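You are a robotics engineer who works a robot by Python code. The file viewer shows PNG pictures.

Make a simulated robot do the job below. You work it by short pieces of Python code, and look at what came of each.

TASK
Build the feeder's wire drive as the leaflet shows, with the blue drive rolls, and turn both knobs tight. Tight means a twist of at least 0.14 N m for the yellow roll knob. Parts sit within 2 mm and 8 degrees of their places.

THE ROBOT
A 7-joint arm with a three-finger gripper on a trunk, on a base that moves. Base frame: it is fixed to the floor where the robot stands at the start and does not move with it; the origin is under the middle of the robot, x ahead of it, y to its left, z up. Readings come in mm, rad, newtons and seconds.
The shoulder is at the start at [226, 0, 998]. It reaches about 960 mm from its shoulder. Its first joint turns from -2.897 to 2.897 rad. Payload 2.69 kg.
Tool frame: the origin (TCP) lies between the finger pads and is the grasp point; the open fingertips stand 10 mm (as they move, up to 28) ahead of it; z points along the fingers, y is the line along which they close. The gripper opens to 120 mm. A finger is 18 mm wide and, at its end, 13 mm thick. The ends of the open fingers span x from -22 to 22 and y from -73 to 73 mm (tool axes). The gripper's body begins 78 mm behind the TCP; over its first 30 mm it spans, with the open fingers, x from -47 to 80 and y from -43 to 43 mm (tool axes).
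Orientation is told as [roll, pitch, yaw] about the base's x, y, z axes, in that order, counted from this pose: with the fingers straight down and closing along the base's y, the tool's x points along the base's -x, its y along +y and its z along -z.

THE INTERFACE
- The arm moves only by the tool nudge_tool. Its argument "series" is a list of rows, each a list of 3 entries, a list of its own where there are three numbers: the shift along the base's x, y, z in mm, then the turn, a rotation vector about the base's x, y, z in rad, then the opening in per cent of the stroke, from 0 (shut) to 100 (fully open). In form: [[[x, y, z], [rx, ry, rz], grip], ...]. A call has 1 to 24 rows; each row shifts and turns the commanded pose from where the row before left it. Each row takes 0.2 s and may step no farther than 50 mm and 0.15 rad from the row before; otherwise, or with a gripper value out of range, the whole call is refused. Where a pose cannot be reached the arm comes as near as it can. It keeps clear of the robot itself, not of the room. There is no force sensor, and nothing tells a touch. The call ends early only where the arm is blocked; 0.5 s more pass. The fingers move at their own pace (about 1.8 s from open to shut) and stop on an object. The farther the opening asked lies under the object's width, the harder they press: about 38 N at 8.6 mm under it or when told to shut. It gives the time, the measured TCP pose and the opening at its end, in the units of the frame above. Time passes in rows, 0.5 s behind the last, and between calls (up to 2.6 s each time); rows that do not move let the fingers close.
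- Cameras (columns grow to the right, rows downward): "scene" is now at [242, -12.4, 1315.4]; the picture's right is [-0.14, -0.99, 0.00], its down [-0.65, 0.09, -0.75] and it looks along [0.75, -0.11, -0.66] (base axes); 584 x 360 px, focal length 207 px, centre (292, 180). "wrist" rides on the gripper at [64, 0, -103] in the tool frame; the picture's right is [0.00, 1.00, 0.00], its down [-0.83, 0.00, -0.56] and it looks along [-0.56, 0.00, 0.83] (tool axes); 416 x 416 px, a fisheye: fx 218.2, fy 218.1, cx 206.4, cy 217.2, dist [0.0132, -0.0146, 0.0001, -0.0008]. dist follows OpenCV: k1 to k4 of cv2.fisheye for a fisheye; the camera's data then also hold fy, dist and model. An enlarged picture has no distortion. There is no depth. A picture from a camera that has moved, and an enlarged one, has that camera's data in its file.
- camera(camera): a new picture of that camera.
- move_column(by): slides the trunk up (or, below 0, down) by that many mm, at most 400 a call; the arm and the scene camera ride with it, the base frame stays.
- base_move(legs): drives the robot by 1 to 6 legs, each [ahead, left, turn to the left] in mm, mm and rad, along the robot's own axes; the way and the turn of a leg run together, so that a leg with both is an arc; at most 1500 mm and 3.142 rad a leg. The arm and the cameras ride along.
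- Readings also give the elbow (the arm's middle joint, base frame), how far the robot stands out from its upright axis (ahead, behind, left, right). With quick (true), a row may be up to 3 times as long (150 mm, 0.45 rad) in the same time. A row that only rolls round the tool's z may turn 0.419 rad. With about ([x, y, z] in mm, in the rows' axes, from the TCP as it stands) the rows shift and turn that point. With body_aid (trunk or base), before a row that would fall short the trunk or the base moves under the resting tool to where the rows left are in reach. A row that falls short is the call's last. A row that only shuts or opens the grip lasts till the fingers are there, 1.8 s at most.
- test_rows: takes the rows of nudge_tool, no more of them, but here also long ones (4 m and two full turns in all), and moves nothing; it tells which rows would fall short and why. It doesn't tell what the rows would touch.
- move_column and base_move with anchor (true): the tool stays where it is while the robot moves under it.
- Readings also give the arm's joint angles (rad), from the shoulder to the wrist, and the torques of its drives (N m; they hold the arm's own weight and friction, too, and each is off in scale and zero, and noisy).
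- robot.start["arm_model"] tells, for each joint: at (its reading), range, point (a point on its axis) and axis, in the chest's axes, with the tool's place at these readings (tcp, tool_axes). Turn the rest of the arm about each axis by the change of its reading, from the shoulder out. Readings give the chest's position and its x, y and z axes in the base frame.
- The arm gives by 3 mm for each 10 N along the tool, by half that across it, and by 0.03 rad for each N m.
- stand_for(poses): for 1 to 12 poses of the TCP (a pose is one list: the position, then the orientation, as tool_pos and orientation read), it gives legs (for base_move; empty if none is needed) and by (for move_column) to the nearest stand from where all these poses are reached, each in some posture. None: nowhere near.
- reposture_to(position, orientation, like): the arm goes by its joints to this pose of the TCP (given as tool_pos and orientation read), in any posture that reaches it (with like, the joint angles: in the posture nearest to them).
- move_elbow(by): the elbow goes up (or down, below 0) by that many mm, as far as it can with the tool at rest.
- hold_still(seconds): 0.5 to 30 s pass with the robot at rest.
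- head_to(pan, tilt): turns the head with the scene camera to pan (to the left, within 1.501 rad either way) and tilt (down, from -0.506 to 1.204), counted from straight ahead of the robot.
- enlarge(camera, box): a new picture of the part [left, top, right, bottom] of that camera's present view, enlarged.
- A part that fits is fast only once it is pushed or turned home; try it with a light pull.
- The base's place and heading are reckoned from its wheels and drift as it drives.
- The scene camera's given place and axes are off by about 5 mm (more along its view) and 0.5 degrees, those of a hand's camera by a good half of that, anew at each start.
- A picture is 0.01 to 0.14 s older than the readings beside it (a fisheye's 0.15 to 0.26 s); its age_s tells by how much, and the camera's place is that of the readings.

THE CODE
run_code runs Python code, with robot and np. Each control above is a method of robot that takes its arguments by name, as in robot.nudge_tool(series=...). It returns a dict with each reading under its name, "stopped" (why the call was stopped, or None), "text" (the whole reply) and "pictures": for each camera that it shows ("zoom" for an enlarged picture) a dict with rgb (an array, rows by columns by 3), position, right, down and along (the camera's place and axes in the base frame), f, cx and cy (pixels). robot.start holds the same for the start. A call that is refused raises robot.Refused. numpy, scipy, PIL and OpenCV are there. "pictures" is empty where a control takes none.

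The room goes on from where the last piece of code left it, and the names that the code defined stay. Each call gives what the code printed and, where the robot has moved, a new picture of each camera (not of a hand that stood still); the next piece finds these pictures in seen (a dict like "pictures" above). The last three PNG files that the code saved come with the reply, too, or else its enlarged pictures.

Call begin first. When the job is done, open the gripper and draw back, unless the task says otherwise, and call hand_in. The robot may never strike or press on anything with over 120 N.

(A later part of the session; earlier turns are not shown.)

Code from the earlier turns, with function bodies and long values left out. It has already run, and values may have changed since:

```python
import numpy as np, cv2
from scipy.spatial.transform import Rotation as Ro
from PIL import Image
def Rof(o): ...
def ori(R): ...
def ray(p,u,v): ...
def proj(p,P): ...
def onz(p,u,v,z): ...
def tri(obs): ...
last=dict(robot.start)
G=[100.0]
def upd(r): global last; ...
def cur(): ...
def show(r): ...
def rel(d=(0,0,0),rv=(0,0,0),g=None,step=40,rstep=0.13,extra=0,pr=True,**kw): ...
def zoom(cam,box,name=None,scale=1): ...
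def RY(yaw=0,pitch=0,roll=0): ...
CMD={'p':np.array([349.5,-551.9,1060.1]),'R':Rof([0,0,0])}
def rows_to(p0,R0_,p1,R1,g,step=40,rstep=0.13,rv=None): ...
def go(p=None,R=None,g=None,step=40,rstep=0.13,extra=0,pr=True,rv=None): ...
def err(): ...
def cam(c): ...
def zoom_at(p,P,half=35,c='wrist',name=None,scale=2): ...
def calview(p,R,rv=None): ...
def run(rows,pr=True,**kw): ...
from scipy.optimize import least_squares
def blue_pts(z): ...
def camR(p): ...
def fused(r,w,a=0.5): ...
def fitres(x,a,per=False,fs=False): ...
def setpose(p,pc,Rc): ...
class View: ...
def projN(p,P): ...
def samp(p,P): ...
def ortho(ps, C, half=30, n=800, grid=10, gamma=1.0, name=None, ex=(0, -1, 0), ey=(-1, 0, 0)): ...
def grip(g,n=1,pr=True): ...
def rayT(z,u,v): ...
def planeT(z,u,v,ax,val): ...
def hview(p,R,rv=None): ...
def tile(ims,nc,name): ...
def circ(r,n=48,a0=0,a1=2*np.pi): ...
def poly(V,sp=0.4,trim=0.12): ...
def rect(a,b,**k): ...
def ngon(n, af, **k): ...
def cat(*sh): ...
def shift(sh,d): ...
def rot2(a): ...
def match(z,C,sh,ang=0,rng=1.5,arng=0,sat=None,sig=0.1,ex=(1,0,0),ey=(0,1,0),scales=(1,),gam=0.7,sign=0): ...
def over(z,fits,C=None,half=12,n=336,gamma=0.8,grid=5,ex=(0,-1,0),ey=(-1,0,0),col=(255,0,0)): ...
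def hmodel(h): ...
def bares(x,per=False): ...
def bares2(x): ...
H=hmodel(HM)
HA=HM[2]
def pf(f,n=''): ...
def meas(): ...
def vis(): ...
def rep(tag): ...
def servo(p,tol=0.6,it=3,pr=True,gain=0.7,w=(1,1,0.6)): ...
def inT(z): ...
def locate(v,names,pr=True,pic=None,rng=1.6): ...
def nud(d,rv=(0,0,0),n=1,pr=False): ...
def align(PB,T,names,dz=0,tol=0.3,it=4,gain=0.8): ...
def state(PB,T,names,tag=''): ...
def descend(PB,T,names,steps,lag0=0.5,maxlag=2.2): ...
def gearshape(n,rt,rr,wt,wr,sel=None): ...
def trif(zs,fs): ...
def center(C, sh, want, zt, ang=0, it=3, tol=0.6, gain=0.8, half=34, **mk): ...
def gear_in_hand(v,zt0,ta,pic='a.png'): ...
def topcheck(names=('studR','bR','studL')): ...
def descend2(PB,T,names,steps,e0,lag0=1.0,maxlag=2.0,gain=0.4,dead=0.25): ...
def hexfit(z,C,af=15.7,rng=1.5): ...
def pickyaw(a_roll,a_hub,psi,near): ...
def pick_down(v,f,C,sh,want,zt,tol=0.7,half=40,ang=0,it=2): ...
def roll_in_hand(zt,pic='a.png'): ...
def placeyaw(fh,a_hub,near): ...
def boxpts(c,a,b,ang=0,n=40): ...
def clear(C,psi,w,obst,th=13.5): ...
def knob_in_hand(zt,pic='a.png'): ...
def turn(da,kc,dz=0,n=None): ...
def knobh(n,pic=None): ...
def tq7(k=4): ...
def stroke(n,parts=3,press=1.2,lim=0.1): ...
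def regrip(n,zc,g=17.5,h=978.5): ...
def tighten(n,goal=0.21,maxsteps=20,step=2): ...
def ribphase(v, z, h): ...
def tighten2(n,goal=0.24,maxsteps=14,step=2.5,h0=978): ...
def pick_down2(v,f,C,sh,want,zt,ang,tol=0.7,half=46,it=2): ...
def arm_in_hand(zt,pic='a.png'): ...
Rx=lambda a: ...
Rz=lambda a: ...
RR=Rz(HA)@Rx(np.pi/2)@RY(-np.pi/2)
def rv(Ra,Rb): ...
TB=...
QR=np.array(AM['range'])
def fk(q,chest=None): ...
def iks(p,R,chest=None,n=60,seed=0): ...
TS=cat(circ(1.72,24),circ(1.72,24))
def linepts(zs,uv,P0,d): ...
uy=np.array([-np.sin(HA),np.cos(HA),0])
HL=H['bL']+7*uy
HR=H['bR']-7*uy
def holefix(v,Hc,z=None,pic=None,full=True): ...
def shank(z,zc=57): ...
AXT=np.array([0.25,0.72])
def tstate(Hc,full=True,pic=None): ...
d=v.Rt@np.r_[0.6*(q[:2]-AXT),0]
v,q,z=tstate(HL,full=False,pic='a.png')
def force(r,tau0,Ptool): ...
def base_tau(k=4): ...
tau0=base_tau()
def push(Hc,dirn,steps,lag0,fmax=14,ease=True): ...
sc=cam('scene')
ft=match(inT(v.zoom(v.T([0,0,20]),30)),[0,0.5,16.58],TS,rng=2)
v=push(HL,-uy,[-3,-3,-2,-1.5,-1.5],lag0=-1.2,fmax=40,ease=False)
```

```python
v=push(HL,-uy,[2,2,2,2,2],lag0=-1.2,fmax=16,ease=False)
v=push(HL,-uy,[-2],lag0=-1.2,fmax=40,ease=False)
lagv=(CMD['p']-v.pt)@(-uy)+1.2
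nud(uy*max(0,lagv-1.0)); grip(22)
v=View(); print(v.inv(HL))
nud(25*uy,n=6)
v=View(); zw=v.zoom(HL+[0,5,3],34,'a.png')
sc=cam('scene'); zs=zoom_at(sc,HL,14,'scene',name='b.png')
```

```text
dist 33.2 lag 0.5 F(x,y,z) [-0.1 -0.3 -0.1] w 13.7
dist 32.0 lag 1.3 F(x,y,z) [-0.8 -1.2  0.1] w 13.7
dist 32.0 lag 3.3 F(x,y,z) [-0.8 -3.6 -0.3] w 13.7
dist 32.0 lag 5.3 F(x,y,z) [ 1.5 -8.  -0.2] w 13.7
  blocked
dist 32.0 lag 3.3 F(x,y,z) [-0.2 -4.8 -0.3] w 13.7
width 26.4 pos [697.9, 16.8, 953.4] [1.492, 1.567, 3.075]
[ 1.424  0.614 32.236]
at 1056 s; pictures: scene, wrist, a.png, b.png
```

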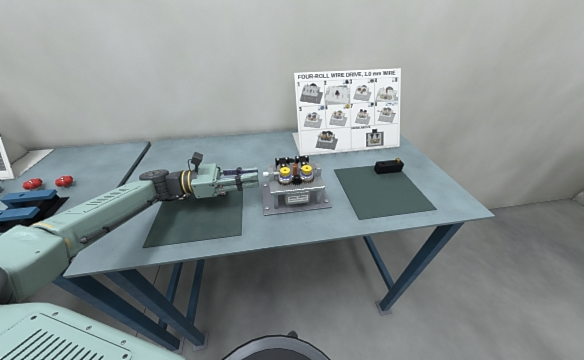

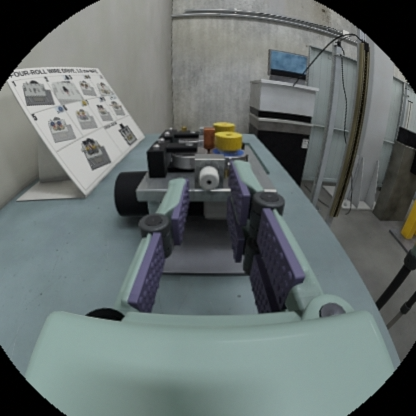

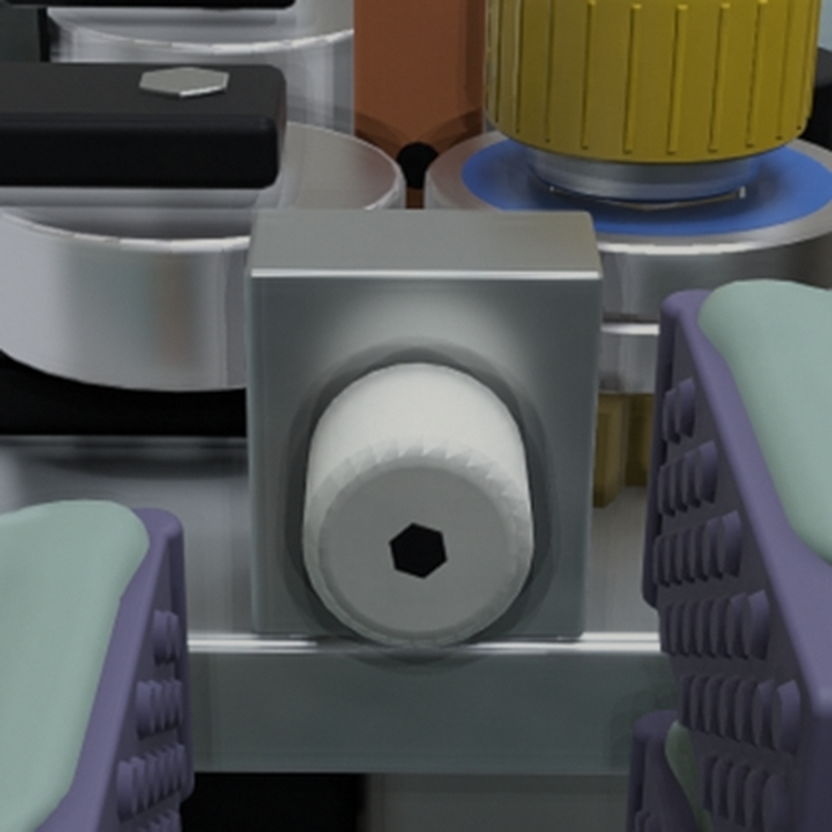

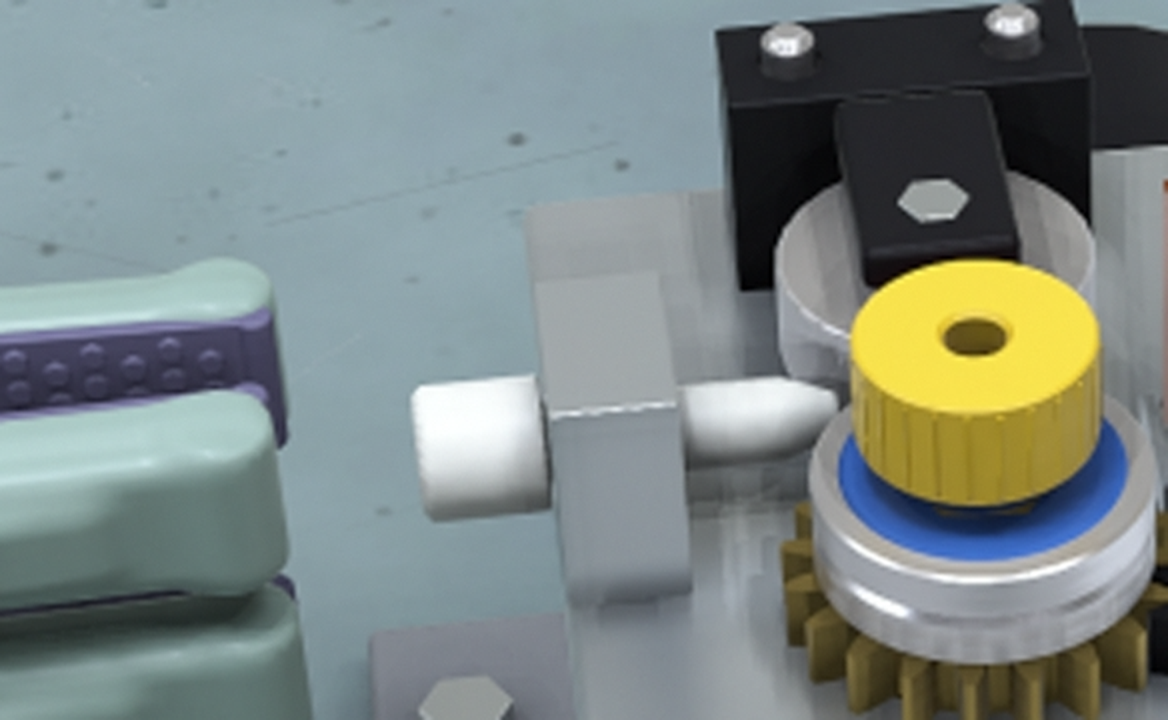

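```python
nud(25*uy,n=2)
r=go(CMD['p']+[0,0,100],step=15,pr=False); print(r['elbow'])
r=go([697,60,1060],RY(np.pi/2),rstep=0.1,g=60,extra=1)
r=go([697,52,1010],step=12,pr=False,extra=1)
v=View(); z=v.zoom(HL+[0,-6,0],34)
Image.fromarray(ortho(z,HL+[0,-8,0],26,n=780,grid=2)).save('a.png'); print(v.pc)
```

```text
[338.2, 327.4, 1105.5]
t 1061.9 pos [695.5, 61.2, 1060.7] ori [0.001, 0.0, 1.575] w 71.6 stop None
  q [-1.045, 2.082, 1.264, 1.569, 1.04, 1.838, 0.89] tq [-0.61, 15.53, -8.75, -3.84, -0.12, -0.09, -0.11] elbow [409.4, 252.4, 1183.7]
[ 697.068  -17.217 1119.425]
at 1064 s; pictures: scene, wrist, a.png
```

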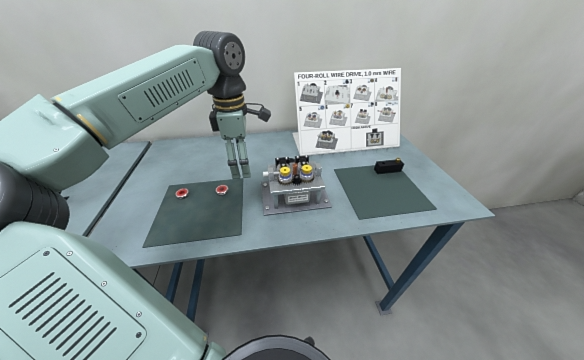

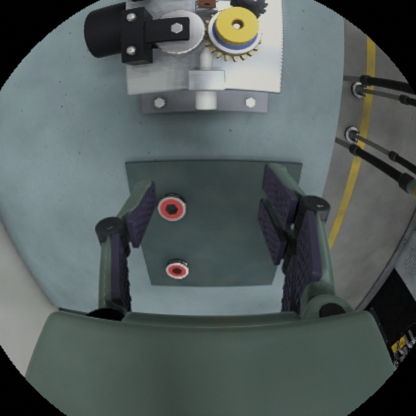

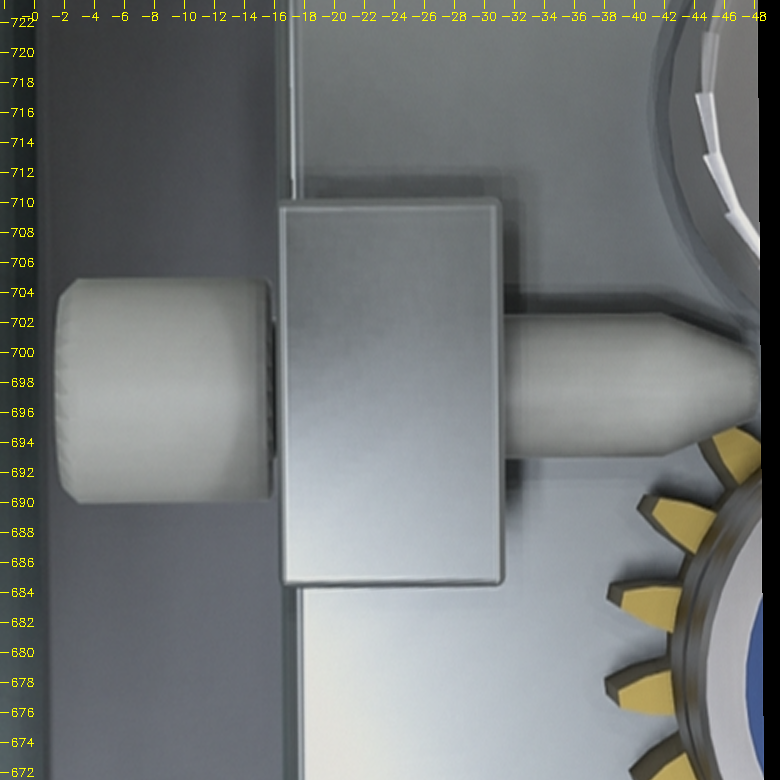

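```python
go([640,0,1080],step=25,pr=False)
r=robot.head_to(pan=-1.2,tilt=1.1); Image.fromarray(cam('scene')['rgb']).save('a.png')
r=robot.head_to(pan=-0.2,tilt=1.2); Image.fromarray(cam('scene')['rgb']).save('b.png')
r=upd(robot.head_to(pan=-0.143,tilt=0.717))
for dx,dy in ((60,-100),(0,-200),(30,-250)):
    ch=np.array([126+dx,dy,998.])
    o=iks(np.array([699,-230,955.]),RR,chest=ch,n=24,seed=2); print(dx,dy,[x for x in o if x[2][2]>1000][:4])
```

```text
60 -100 [(0.0, array([ 1.45,  1.83, -1.95,  1.59, -2.86, -1.54,  1.2 ]), array([ 361., -445., 1077.])), (0.49, array([ 1.5 ,  1.67, -1.78,  1.59,  0.11,  1.51, -1.78]), array([ 347., -455., 1027.]))]
0 -200 [(0.08, array([ 1.25,  1.83, -1.94,  1.63, -2.79, -1.33,  1.18]), array([ 366., -524., 1078.]))]
30 -250 [(0.14, array([ 1.28,  1.88, -1.94,  1.82, -2.73, -1.19,  1.11]), array([ 386., -573., 1096.]))]
at 1070 s; pictures: scene, wrist, a.png, b.png
```

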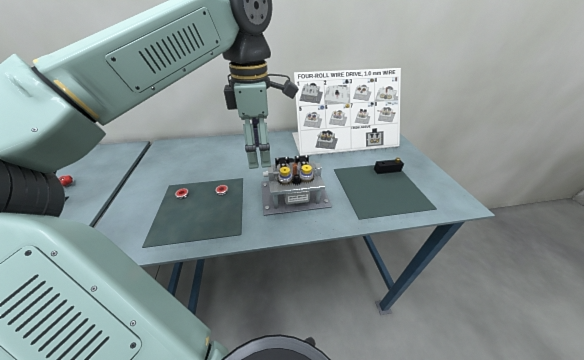

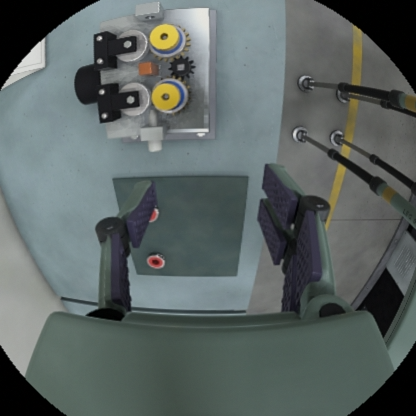

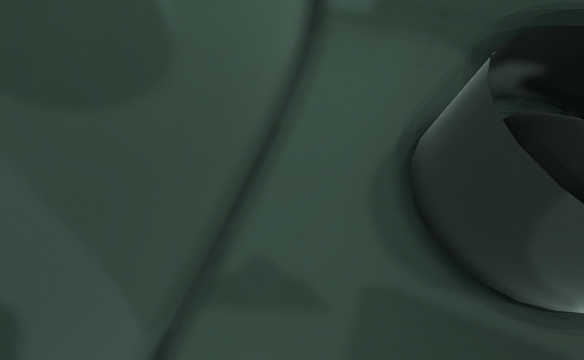

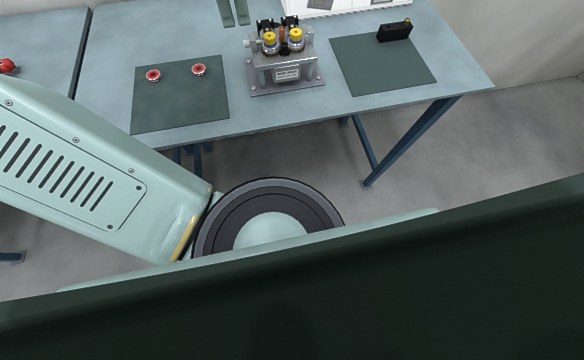

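```python
r=robot.head_to(pan=-1.3,tilt=0.65); Image.fromarray(cam('scene')['rgb']).save('a.png')
r=upd(robot.head_to(pan=-0.143,tilt=0.717))
go([560,0,1110],step=25,pr=False)
```

```text
at 1075 s; pictures: scene, wrist, a.png
```

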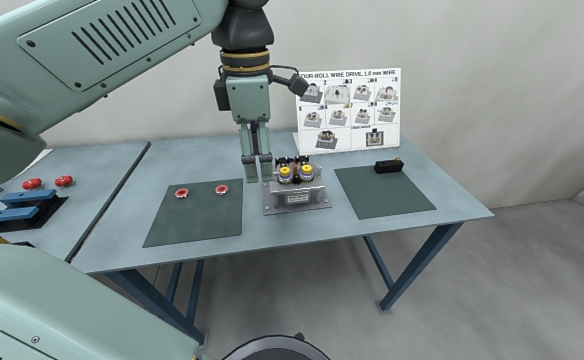

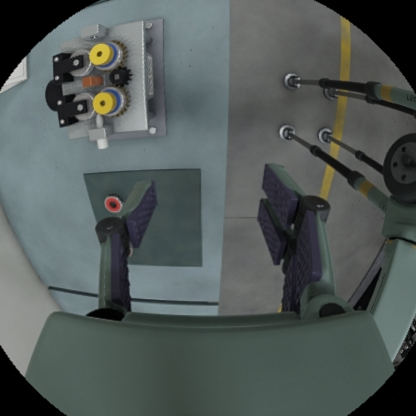

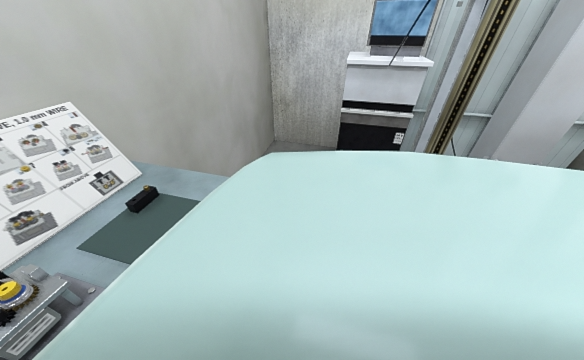

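```python
r=upd(robot.base_move(legs=[[0,-200,0]])); print(r['text'])
ch=np.array(r['chest position'])
Pp=np.array([560,-330,1120.]); Rp=RY(-np.pi/2)
def ik_near(p,R,q0):
    def res(q):
        a,b,_,_=fk(q); return np.r_[(a-p)/100,Ro.from_matrix(b@R.T).as_rotvec()*2,0.01*(q-q0)]
    s_=least_squares(res,np.clip(q0,QR[:,0]+.01,QR[:,1]-.01),bounds=(QR[:,0],QR[:,1])); return s_.x,np.linalg.norm(s_.fun[:6])
qm=np.array([1.045,2.0,-1.264,1.569,-1.04,1.838,-0.89])
q,e_=ik_near(Pp,Rp,qm); print(q,e_,fk(q)[2][3])
q2,e_=ik_near(np.array([767,-461,935.]),Rp,qm); print(q2,e_,fk(q2)[2][3])
```

```text
time: 1076.8
tool_pos: [558.2, -189.5, 1110.4]
orientation: [0.001, 0.003, 1.577]
width: 71.6
joint angles: [-1.194, 2.11, 0.92, 1.881, 0.812, 1.915, 0.555]
joint torques: [-0.97, 10.39, -7.31, -5.27, -0.13, -0.11, -0.06]
elbow: [365.7, 78.5, 1202.1]
trunk travel left (down, up): [-575.0, 38.0]
robot x, y, heading: [-2.1, -187.5, 0.001]
stands out: [615.0, 306.0, 339.0, 306.0]
chest position: [125.2, -189.4, 997.3]
chest axes: [[1.0, 0.0018, 0.0], [-0.0018, 1.0, -0.0003], [0.0, 0.0003, 1.0]]
head pan, tilt: [-0.145, 0.717]
[ 1.464  2.055 -0.934  1.772 -0.903  2.007 -0.945] 2.728835340334349e-05 [ 286.799 -493.172 1183.423]
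[ 1.103  1.855 -1.489  1.221 -1.328  1.741 -1.418] 5.302007642456793e-05 [ 412.53  -480.73  1100.996]
at 1077 s; pictures: scene, wrist
```

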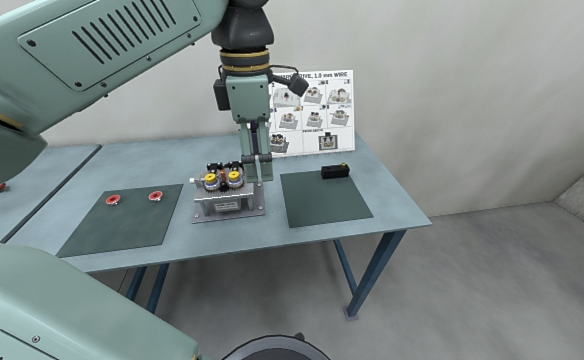

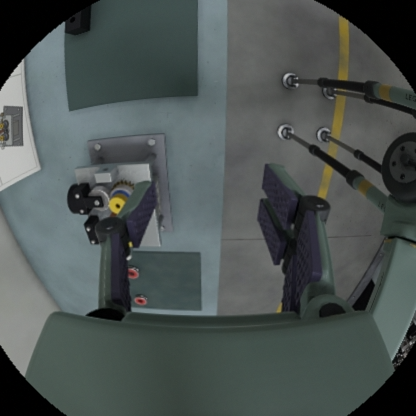

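```python
Pp=np.array([560,-230,1110.])
qa=np.array(last['joint angles']); q,e_=ik_near(Pp,Rp,qa*[-1,1,-1,1,-1,1,-1]); print(q,e_)
for t in np.linspace(0,1,7):
    p,R_,pts,_=fk(qa+(q-qa)*t); print(np.round(p),np.round(R_[:,2],2),np.round(pts[3]),np.round(pts[5]))
```

```text
[ 1.26   2.058 -0.903  1.869 -0.851  1.967 -0.638] 6.312375458552585e-06
[ 558. -189. 1110.] [ 0. -0. -1.] [ 360.   78. 1200.] [ 558. -189. 1345.]
[ 421. -330. 1185.] [-0.1  -0.18 -0.98] [ 449.    6. 1204.] [ 444. -288. 1415.]
[ 259. -314. 1238.] [-0.29 -0.16 -0.94] [ 504.  -90. 1206.] [ 327. -277. 1461.]
[ 195. -186. 1259.] [-0.37  0.04 -0.93] [ 521. -199. 1205.] [ 283. -194. 1477.]
[ 277.  -67. 1240.] [-0.26  0.21 -0.94] [ 500. -307. 1201.] [ 338. -117. 1462.]
[ 441.  -73. 1187.] [-0.06  0.2  -0.98] [ 440. -403. 1194.] [ 456. -119. 1417.]
[ 560. -230. 1110.] [-0. -0. -1.] [ 346. -474. 1185.] [ 560. -230. 1345.]
at 1077 s; pictures: none, as the robot has not moved
```

```python
try:
    r=upd(robot.reposture_to(position=[560,-230,1110],orientation=[0,0,-np.pi/2],like=[float(a) for a in q])); print(r['text'])
except robot.Refused as ex: print('refused',ex)
```

```text
refused it found no way there; nothing moved
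at 1077 s; pictures: scene, wrist
```

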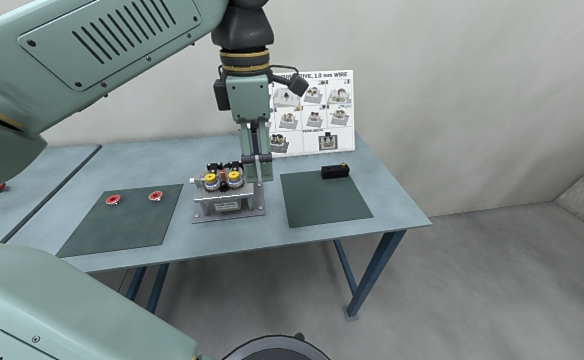

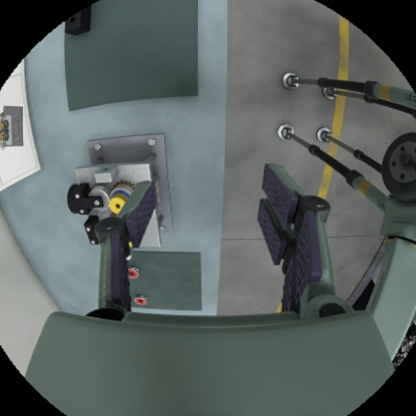

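```python
CMD['p'],CMD['R']=cur()[0],RY(np.pi/2)
go([540,-450,1060],step=30,pr=False)
r=go([490,-780,1000],RY(np.radians(25)),step=30,extra=1)
qa=np.array(last['joint angles']); p0,R0c=cur()
az=-np.arctan2(p0[1]+189.4,p0[0]-225); qm=qa*[-1,1,-1,1,-1,1,-1]; qm[0]=2*az-qa[0]
q,e_=ik_near(p0,R0c,qm); print(q,e_)
for t in np.linspace(0,1,5):
    p,R_,pts,_=fk(qa+(q-qa)*t); print(np.round(p),np.round(R_[:,2],2),np.round(pts[3]),np.round(pts[5]))
```

```text
t 1083.0 pos [489.2, -781.3, 1003.8] ori [0.001, 0.001, 0.445] w 71.6 stop None
  q [0.723, 1.929, 1.499, 0.801, 1.354, 1.866, 1.129] tq [-0.84, 22.37, -7.08, -1.13, -0.16, -0.09, -0.13] elbow [455.3, -437.3, 1127.8]
[ 1.571  2.035 -1.755  0.795 -1.113  1.77   1.925] 0.0002443875247620476
[ 490. -781. 1003.] [-0. -0. -1.] [ 455. -438. 1126.] [ 491. -780. 1239.]
[ 181. -690. 1330.] [-0.9   0.05 -0.42] [ 400. -463. 1158.] [ 394. -702. 1429.]
[ 346. -403. 1525.] [-0.46  0.88  0.12] [ 360. -476. 1174.] [ 454. -610. 1496.]
[ 658. -462. 1309.] [ 0.48  0.77 -0.43] [ 321. -494. 1169.] [ 545. -643. 1410.]
[ 489. -781. 1004.] [-0.  0. -1.] [ 261. -515. 1153.] [ 489. -781. 1239.]
at 1083 s; pictures: scene, wrist
```

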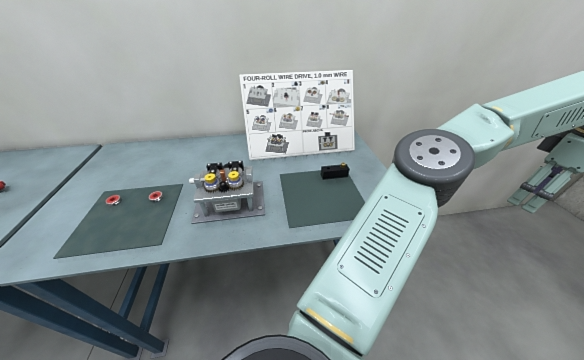

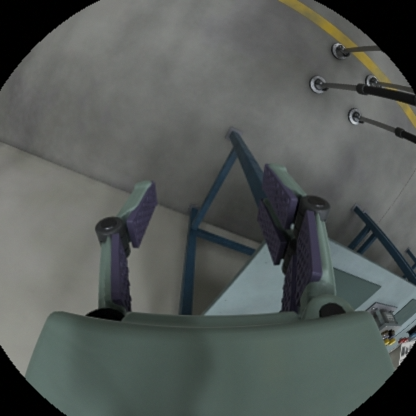

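```python
W0=fk(qa)[2][5]
qe,e_=ik_near(p0,RY(np.radians(-100)),np.array([1.57,2.0,-1.6,0.8,-1.2,1.8,-1.0])); print(qe,e_)
WP=[];q12=qa[:2].copy()
for t in np.linspace(0,1,9)[1:]:
    qq=qa+(qe-qa)*t
    s_=least_squares(lambda x:fk(np.r_[x,qq[2:]])[2][5]-W0,q12); q12=s_.x; qq[:2]=q12
    p,R_,pts,_=fk(qq); WP.append((p,R_,qq)); print(np.round(qq,2),np.round(p),np.round(R_[:,2],2),np.round(pts[3]),round(np.linalg.norm(s_.fun),1))
```

```text
[ 1.58   1.961 -1.572  0.797 -1.284  1.839 -2.139] 9.659047675418157e-05
[0.77 1.77 1.12 0.8  1.02 1.86 0.72] [ 341. -795. 1058.] [-0.64 -0.06 -0.77] [ 456. -455. 1084.] 0.0
[0.87 1.64 0.73 0.8  0.69 1.86 0.31] [ 263. -753. 1185.] [-0.97  0.12 -0.23] [ 439. -478. 1047.] 0.1
[ 1.01  1.55  0.35  0.8   0.36  1.86 -0.1 ] [ 293. -673. 1309.] [-0.84  0.46  0.3 ] [ 408. -501. 1024.] 0.2
[ 1.17  1.53 -0.04  0.8   0.04  1.85 -0.51] [ 407. -596. 1358.] [-0.36  0.78  0.51] [ 370. -521. 1017.] 0.2
[ 1.32  1.56 -0.42  0.8  -0.29  1.85 -0.91] [ 541. -561. 1309.] [0.21 0.93 0.3 ] [ 329. -535. 1028.] 0.3
[ 1.45  1.66 -0.8   0.8  -0.62  1.85 -1.32] [ 621. -592. 1185.] [ 0.55  0.8  -0.23] [ 293. -541. 1053.] 0.3
[ 1.55  1.8  -1.19  0.8  -0.95  1.84 -1.73] [ 600. -678. 1057.] [ 0.46  0.44 -0.77] [ 268. -537. 1092.] 0.4
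[ 1.58  1.96 -1.57  0.8  -1.28  1.84 -2.14] [ 491. -781. 1003.] [ 0.  0. -1.] [ 259. -523. 1134.] 0.4
at 1083 s; pictures: none, as the robot has not moved
```

```python
for p,R_,qq in WP:
    try:
        r=upd(robot.reposture_to(position=[float(a) for a in p],orientation=[float(a) for a in ori(R_)],like=[float(a) for a in qq]))
    except robot.Refused as ex:
        print('refused',ex); break
    print(r['tool_pos'],r['joint angles'],r['elbow'],r['stopped'])
    if r['stopped'] or np.abs(np.array(r['joint angles'])-qq).max()>0.5: print('mismatch'); break
CMD['p'],CMD['R']=cur()
```

```text
[342.3, -796.0, 1058.3] [0.763, 1.759, 1.107, 0.815, 1.037, 1.859, 0.717] [456.2, -456.4, 1083.5] None
[263.5, -752.1, 1186.2] [0.855, 1.646, 0.764, 0.803, 0.661, 1.847, 0.323] [444.1, -474.1, 1050.2] None
[293.7, -673.9, 1307.4] [0.993, 1.569, 0.393, 0.789, 0.325, 1.854, -0.082] [410.4, -503.4, 1027.2] None
[406.8, -597.7, 1358.4] [1.155, 1.539, -0.016, 0.791, 0.019, 1.845, -0.494] [370.4, -519.4, 1015.8] None
[540.4, -561.5, 1308.3] [1.304, 1.55, -0.377, 0.808, -0.328, 1.85, -0.897] [333.4, -538.3, 1023.3] None
[620.8, -593.2, 1183.7] [1.52, 1.731, -1.04, 0.808, -0.403, 1.789, -1.419] [273.2, -542.3, 1078.3] None
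[600.2, -679.1, 1056.8] [1.546, 1.792, -1.185, 0.805, -0.962, 1.841, -1.728] [268.7, -538.0, 1089.4] None
[490.8, -780.3, 1002.9] [1.58, 1.946, -1.552, 0.798, -1.302, 1.845, -2.14] [258.7, -522.3, 1135.8] None
at 1095 s; pictures: scene, wrist
```

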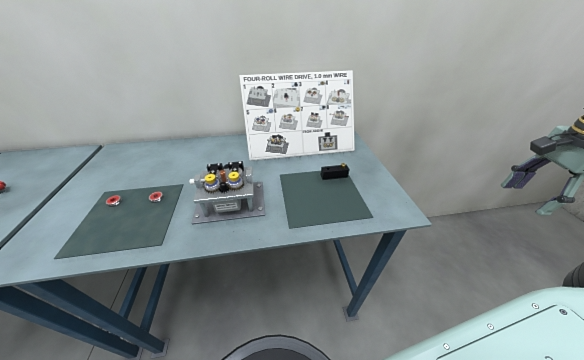

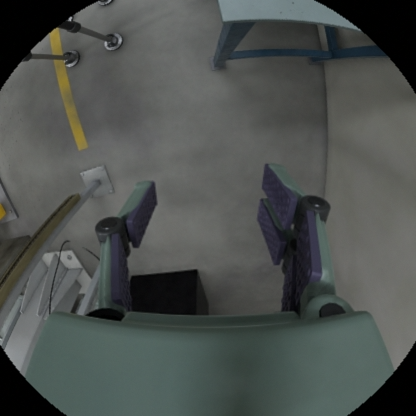

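```python
go([600,-560,1040],RY(-np.pi/2),step=30,pr=False)
r=go([700,-200,1035],step=30,extra=1)
v=View(); z=v.zoom([700,-125,968],70)
Image.fromarray(over(z,[dict(C=H['bR'],sh=rect(23.5,13.5),ang=HA),dict(C=np.r_[H['studR'][:2],977.6],sh=circ(4.05),ang=0),dict(C=np.r_[H['studL'][:2],977.6],sh=circ(4.05),ang=0)]+[dict(C=H['pin%d'%i],sh=circ(1.4),ang=0) for i in (1,2,3)],C=[705,-115,968],half=64,n=896,grid=10)).save('a.png')
```

```text
t 1100.2 pos [699.6, -202.0, 1034.2] ori [-0.002, -0.008, -1.576] w 71.6 stop None
  q [0.955, 2.058, -1.3, 1.625, -1.059, 1.789, -0.773] tq [-0.7, 14.69, 9.23, -4.3, -0.16, -0.17, -0.08] elbow [436.4, -425.0, 1178.2]
at 1101 s; pictures: scene, wrist, a.png
```

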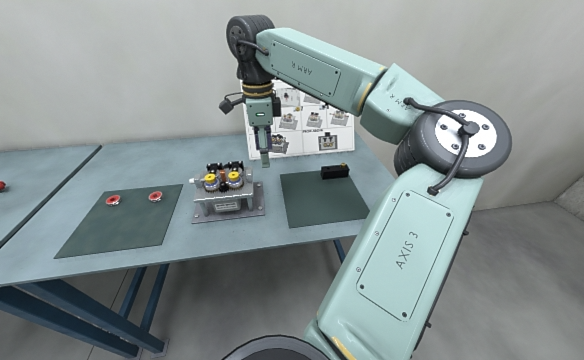

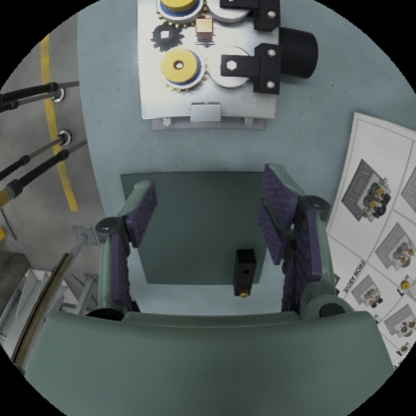

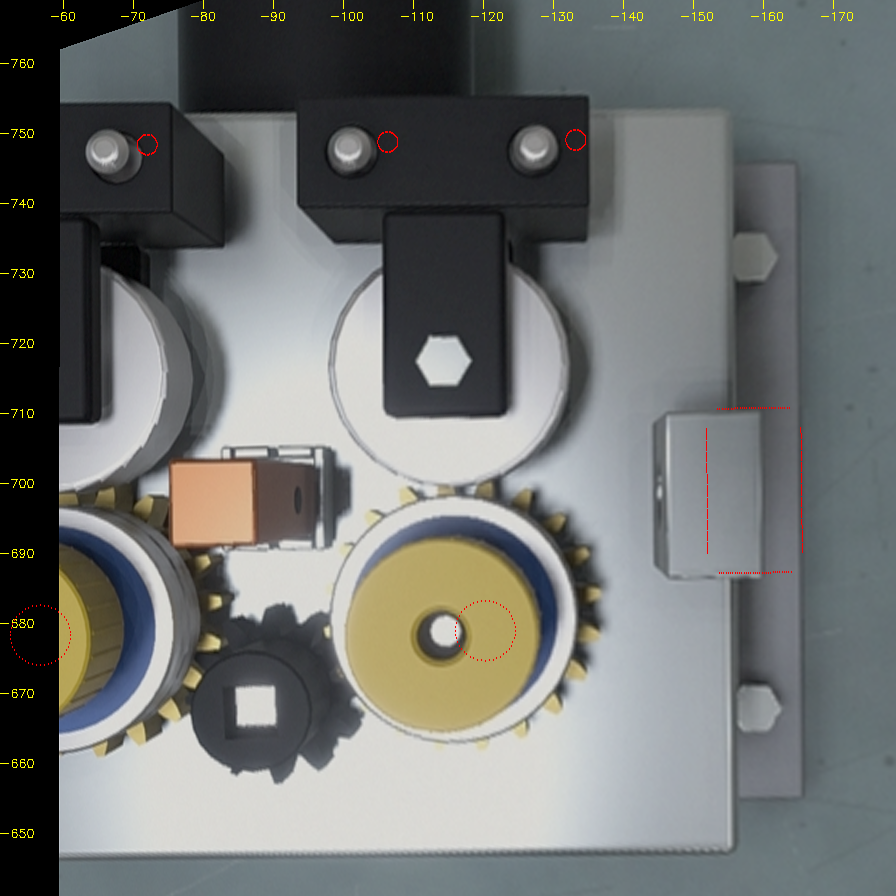

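```python
off=np.array([-0.8,5.9,0]); A=[];B=[]
for n,C,sh,a in (('bR',H['bR'],rect(23.45,13.5),HA),('kR',np.r_[H['studR'][:2],977.6],cat(circ(4.05),circ(13.0)),0),('p1',H['pin1']-[0,0,2.5],circ(3),0),('p2',H['pin2']-[0,0,2.5],circ(3),0)):
    zz=v.zoom(C+off,30); f=match(zz,C+off,sh,ang=a,rng=1.5); print(n,f['C']-C,f['score']); A.append(C[:2]);B.append(f['C'][:2])
A=np.array(A);B=np.array(B)
s_=least_squares(lambda x:((A-H['bR'][:2])@rot2(x[2]).T+H['bR'][:2]+x[:2]-B).ravel(),[0,0,0]); print(s_.x,s_.fun)
def new(P):
    P=np.array(P,float); return np.r_[rot2(s_.x[2])@(P[:2]-H['bR'][:2])+H['bR'][:2]+s_.x[:2],P[2]]
HA2=HA+s_.x[2]; ux=np.array([np.cos(HA2),np.sin(HA2),0]); uy=np.array([-np.sin(HA2),np.cos(HA2),0])
HR2=new(HR); HL2=new(HL); TB2=new(TB); print(HR2,TB2,HA2)
R=RY(-np.pi/2)
go([TB2[0]-20,TB2[1],1020],R,g=26,step=30,pr=False)
go([TB2[0],TB2[1],975],step=10,pr=False)
go([TB2[0],TB2[1],957],step=6,extra=1)
v,z,f=center(TB2,TS,[0,0.5],955,it=0,half=30)
```

```text
bR [-1.02  5.8   0.  ] 3.402784100636883
kR [-0.88  5.96  0.  ] 3.1042534703704674
p1 [-0.44  5.74  0.  ] 4.087343302688089
p2 [-0.42  5.74  0.  ] 4.021250018179495
[-0.82   5.899 -0.005] [ 0.2    0.099  0.231  0.025 -0.265 -0.062 -0.166 -0.061]
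[ 698.225 -159.888  955.3  ] [ 764.931 -455.429  915.259] 0.00618692167579201
t 1105.2 pos [765.8, -455.4, 956.5] ori [0.0, -0.006, -1.575] w 31.6 stop None
  q [1.094, 1.859, -1.438, 1.218, -1.346, 1.791, -1.4] tq [-0.48, 20.23, 9.75, -1.45, -0.09, -0.17, -0.05] elbow [415.6, -480.0, 1104.7]
  in tool [ 1.86  0.76 41.11] z 956.38 score 4.8 world [ 766.49 -453.67  915.26] [-0.001 -0.005 -1.574]
at 1106 s; pictures: scene, wrist, 2664_zoom.png, 2665_zoom.png, 2671_zoom.png
```

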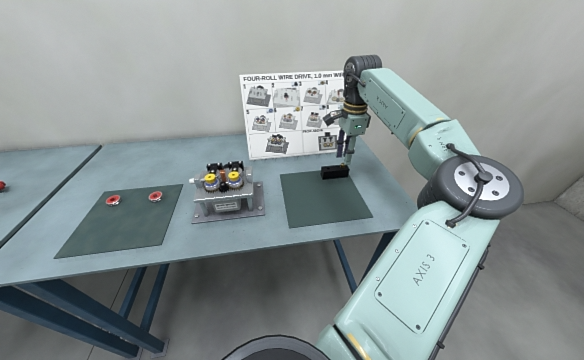

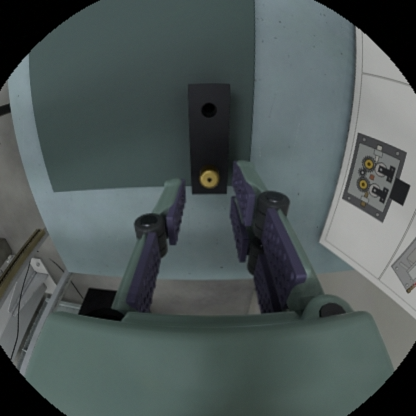

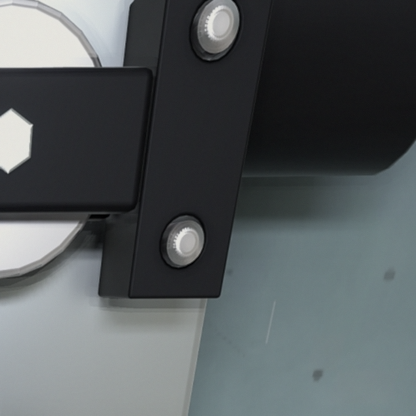

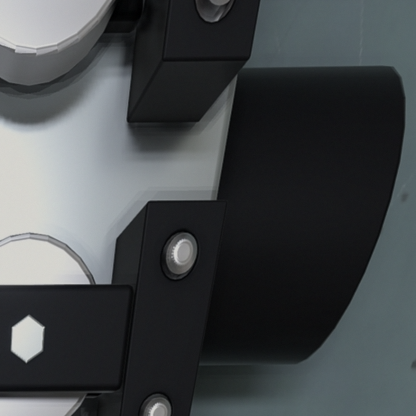

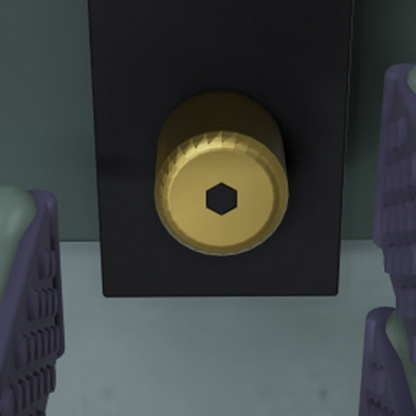

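```python
nud([0,0,0],[0,0.004,0]); CMD['R']=RY(-np.pi/2)
z1,f1=z,f
go(CMD['p']+[0,-66,3],step=15,pr=False,extra=1)
v=View(); z2=v.zoom(TB2,26); f2=match(z2,TB2,TS,rng=2.5); pf(f2); c,e_=trif((z1,z2),(f1,f2)); print(c,e_)
fh=match(z2,c-[0,0,1],circ(7.5),rng=0.6,scales=np.arange(0.97,1.04,0.005)); pf(fh)
TB2=np.r_[f2['C'][:2],(c[2]+915.3)/2]
go([TB2[0]-0.5,TB2[1],957],step=15,pr=False,extra=1)
v,z,f=center(TB2,TS,[0,0.5],955,it=0,half=30)
assert f['score']>2.5 and np.linalg.norm(f['C']-TB2)<2.4
v,z,f=pick_down(v,f,TB2,TS,[0,0.5],TB2[2]+16.5,half=30)
```

```text
C [ 766.731 -453.249  915.259] ang 0.0000 (0.0 deg) s 1.000 score 5.21
[ 766.6   -453.246  916.196] [0.12, 0.12]
 C [ 766.74  -453.246  915.196] ang 0.0000 (0.0 deg) s 1.000 score 4.25
  in tool [ 0.34 -1.28 39.94] z 955.69 score 4.9 world [ 766.83 -452.99  915.75] [-0.    -0.004 -1.574]
  in tool [-1.21  1.46 19.2 ] z 934.94 score 4.5 world [ 766.37 -453.37  915.75] [ 0.001 -0.003 -1.575]
  in tool [-0.04  1.59 16.91] z 932.66 score 4.4 world [ 766.09 -453.39  915.75] [ 0.001 -0.005 -1.575]
  in tool [-0.03  0.58 17.17] z 932.92 score 4.5 world [ 766.71 -453.99  915.75] [ 0.    -0.003 -1.575]
at 1114 s; pictures: scene, wrist, 2685_zoom.png, 2689_zoom.png, 2693_zoom.png
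```

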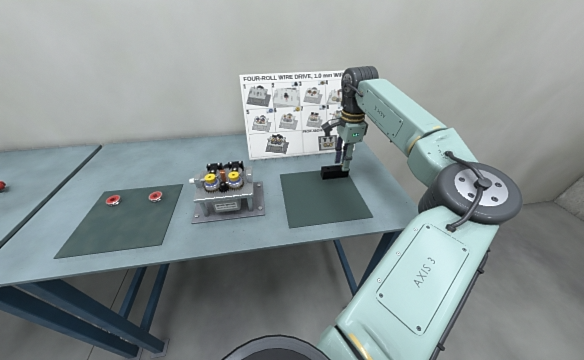

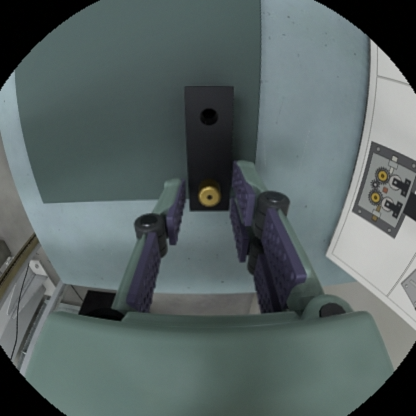

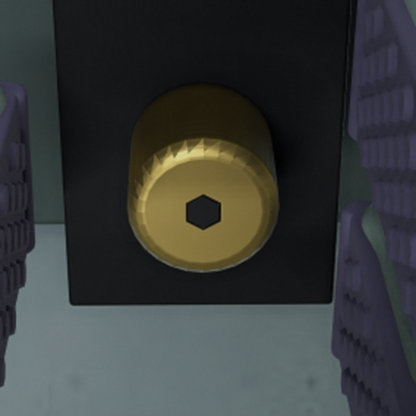

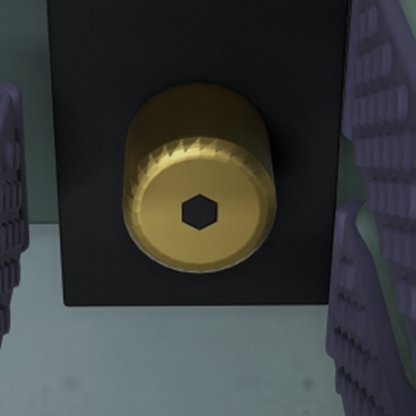

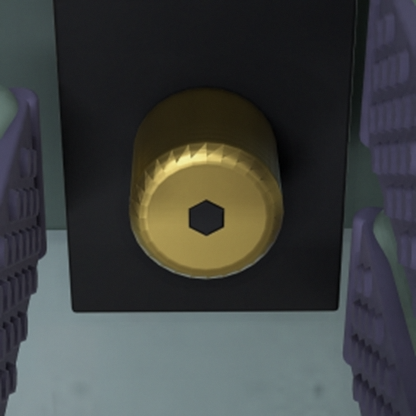

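```python
grip(15.5); grip(3)
v0=View(); print(v0.pt,ori(v0.Rt),v0.r['joint torques'])
for d in (4,6,10,10,12,6):
    r=nud([0,0,d],n=2); print(r['tool_pos'],r['joint torques'],r['width'])
v=View(); zw=v.zoom(v.T([0,0,38]),34,'a.png'); z=inT(zw); ZT=v0.pt[2]-TB2[2]
ft=match(z,[0,0.5,ZT],TS,rng=2); pf(ft); fs=shank(zw,ZT+40.4); pf(fs,'shank')
assert 12.5<last['width']<15
go([720,-400,1030],step=20,pr=False)
go([695,-285,1070],step=25,pr=False)
RR2=Rz(HA2)@Rx(np.pi/2)@RY(-np.pi/2)
print(robot.test_rows(series=rows_to(CMD['p'],CMD['R'],[695,-285,1070],RR2,G[0],rstep=0.1))['text'])
r=go([695,-285,1070],RR2,rstep=0.1,extra=1)
if r['elbow'][2]<1120: r=upd(robot.move_elbow(by=float(min(250,1140-r['elbow'][2])))); show(r)
```

```text
width 18.5 pos [766.1, -454.1, 932.7] [-0.008, -0.003, -1.575]
width 13.6 pos [766.1, -454.1, 932.6] [-0.008, -0.003, -1.575]
[ 766.619 -454.148  932.756] [-0.007 -0.004 -1.573] [-0.56, 20.36, 10.05, -1.69, -0.14, -0.11, -0.08]
[764.7, -454.3, 936.4] [-0.98, 20.66, 9.42, -1.83, -0.1, 0.04, -0.13] 13.6
[764.9, -453.2, 942.9] [-0.86, 20.36, 10.1, -1.89, -0.03, 0.06, -0.13] 13.6
[765.1, -453.5, 951.7] [-0.88, 20.48, 9.49, -2.08, -0.11, 0.03, -0.07] 13.6
[767.0, -454.3, 962.2] [-0.55, 21.0, 9.2, -1.67, -0.17, -0.09, -0.05] 13.6
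[766.0, -454.8, 975.0] [-0.99, 20.04, 8.8, -2.14, -0.21, -0.13, -0.09] 13.6
[765.7, -455.5, 982.6] [-0.96, 20.95, 9.41, -1.74, -0.11, -0.01, -0.09] 13.6
 C [ 0.08   0.56  17.008] ang 0.0000 (0.0 deg) s 1.000 score 4.26
shank C [-0.04   0.79  57.408] ang 0.0000 (0.0 deg) s 1.000 score 2.69
every row is in reach
t 1127.4 pos [695.4, -286.1, 1069.7] ori [-0.348, 1.565, -1.908] w 13.6 stop None
  q [1.211, 1.255, -0.984, 1.471, -0.452, 1.539, -1.052] tq [-1.02, 18.65, 9.11, 2.48, 1.5, -0.81, -0.11] elbow [375.7, -507.6, 904.6]
t 1129.3 pos [695.6, -286.1, 1069.3] ori [-0.393, 1.565, -1.951] w 13.6 stop None
  q [1.307, 2.019, -1.904, 1.473, 0.494, 1.555, -1.822] tq [-1.15, 16.75, 9.6, -3.79, 1.62, 0.51, -0.13] elbow [345.3, -500.9, 1144.7]
at 1129 s; pictures: scene, wrist, a.png
```

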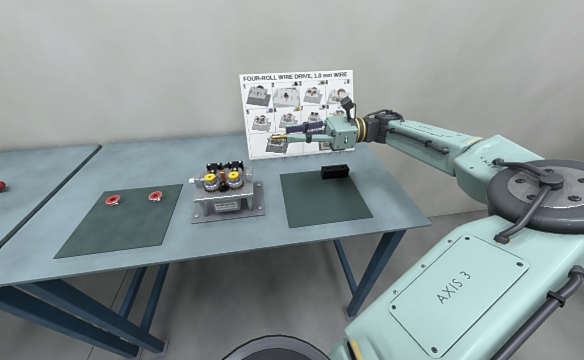

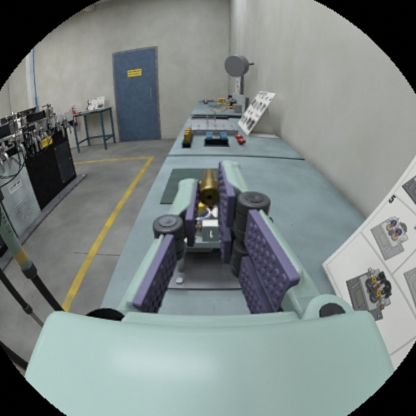

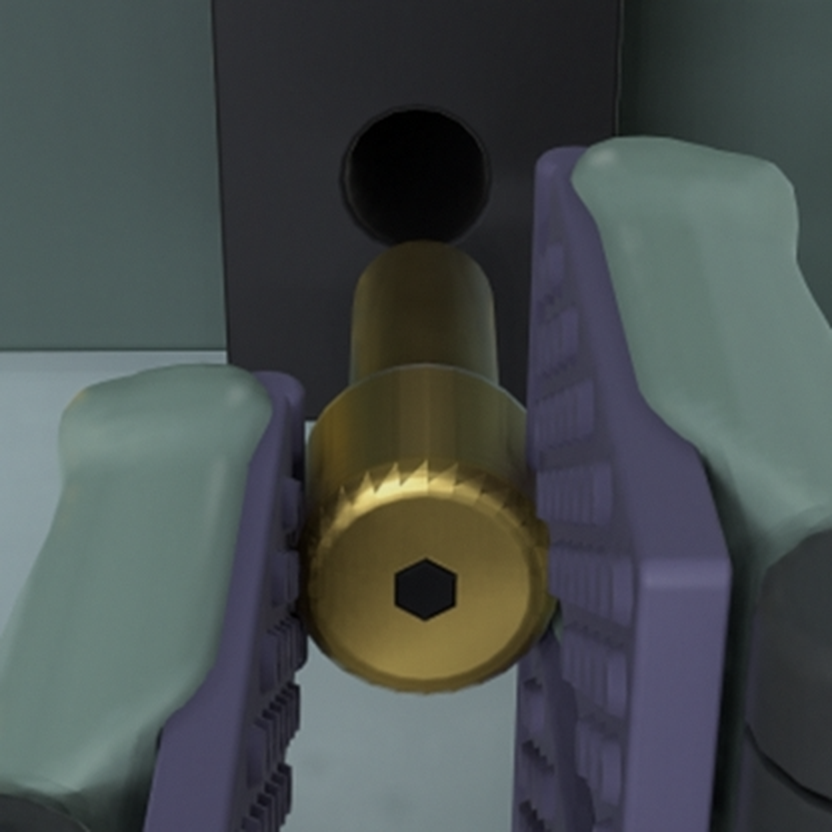

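```python
PT_=np.array([0.0,0.75,ZT+46.3]); AXT=np.array([-0.05,0.79])
tg=HR2-20*uy-RR2@PT_; print(tg)
for zz in (1030,990):
    r=go([tg[0],tg[1],zz],step=10,pr=False); print(r['elbow'],r['joint angles'],r['joint torques'])
sc=cam('scene'); zs=zoom_at(sc,[700,-400,950],55,'scene',name='b.png')
W=fk(last['joint angles'])[2][5]; print(W)
for rad,dz in ((40,0),):
    im=Image.open('b.png').convert('RGB'); im=np.array(im)
    for dz in (-35,35):
        for a in np.linspace(0,2*np.pi,60):
            u=proj(zs,W+[40*np.cos(a),40*np.sin(a),dz])*2; cv2.circle(im,(int(u[0]),int(u[1])),1,(255,0,0),-1)
    Image.fromarray(im).save('b.png')
```

```text
[ 697.99  -243.199  955.3  ]
[344.7, -517.1, 1106.8] [1.309, 1.892, -1.817, 1.58, 0.363, 1.395, -1.806] [-1.1, 17.46, 10.68, -2.92, 1.64, 0.46, -0.08]
[353.2, -519.0, 1079.6] [1.299, 1.834, -1.859, 1.585, 0.319, 1.379, -1.854] [0.05, 17.43, 10.68, -1.89, 1.49, 0.45, -0.09]
[ 700.355 -478.933  991.638]
at 1132 s; pictures: scene, wrist, b.png
```

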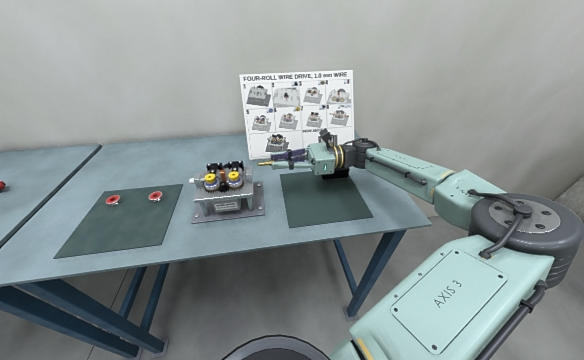

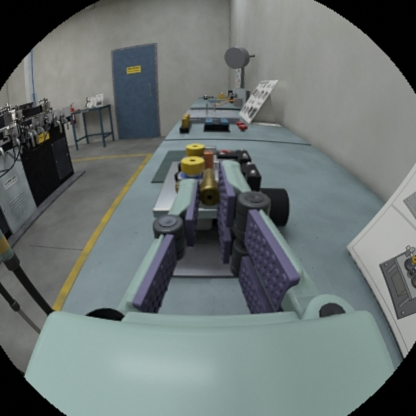

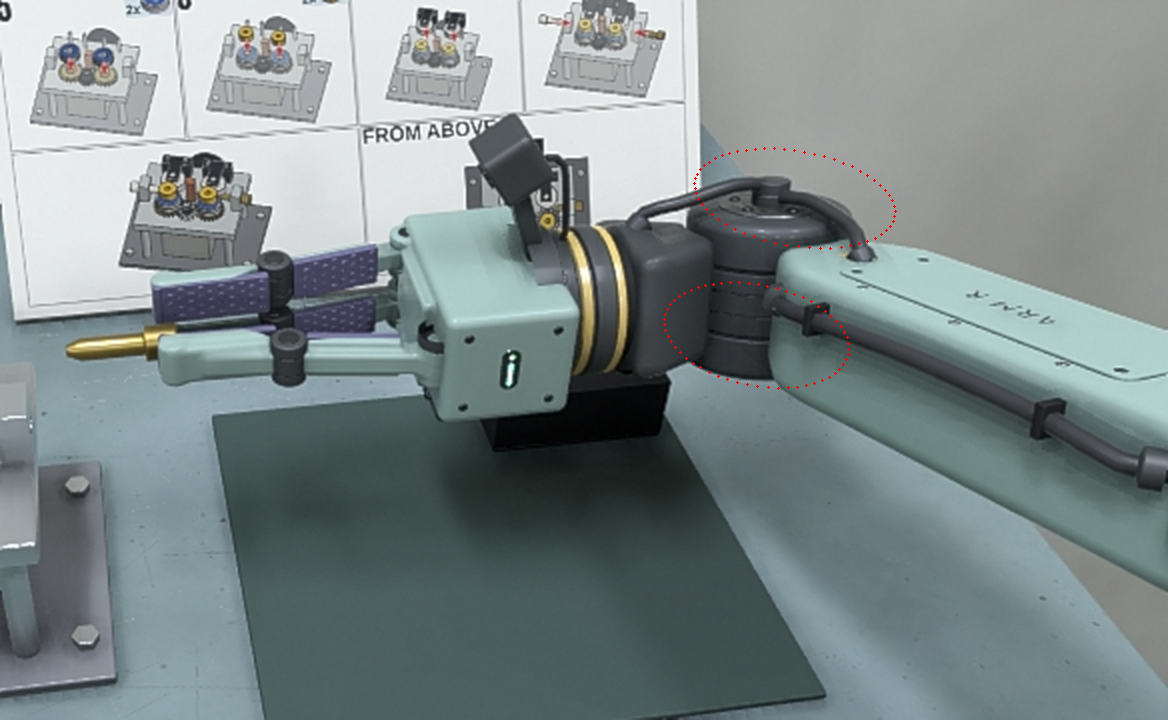

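```python
r=go([tg[0],tg[1],970],step=7,pr=False); print(r['elbow'],r['joint torques'])
r=go(tg,step=4,pr=False,extra=1); print(r['elbow'],r['joint angles'],r['joint torques'])
v,q,z=tstate(HR2,pic='a.png'); print(np.round(Ro.from_matrix(v.Rt@RR2.T).as_rotvec(),4))
fs=shank(z,ZT+40.4); pf(fs,'shank')
Image.fromarray(z['rgb']).resize((832,832),Image.LANCZOS).save('b.png')
```

```text
[352.5, -520.7, 1073.6] [-0.93, 17.51, 10.81, -2.29, 1.52, 0.57, -0.07]
[359.3, -519.8, 1061.6] [1.283, 1.784, -1.901, 1.576, 0.284, 1.372, -1.897] [-0.45, 17.17, 10.54, -2.02, 1.47, 0.61, -0.07]
hole-axis (up,side) [0.92 0.04] dist 83.0 sc 2.2 lag [-0.8 -0.3  0.8] tq [-0.78, 17.59, 10.93, -1.5, 1.62, 0.52, -0.11]
[-0.006  0.002  0.008]
shank C [-0.06   0.73  57.408] ang 0.0000 (0.0 deg) s 1.000 score 3.67
at 1135 s; pictures: scene, wrist, a.png, b.png
```

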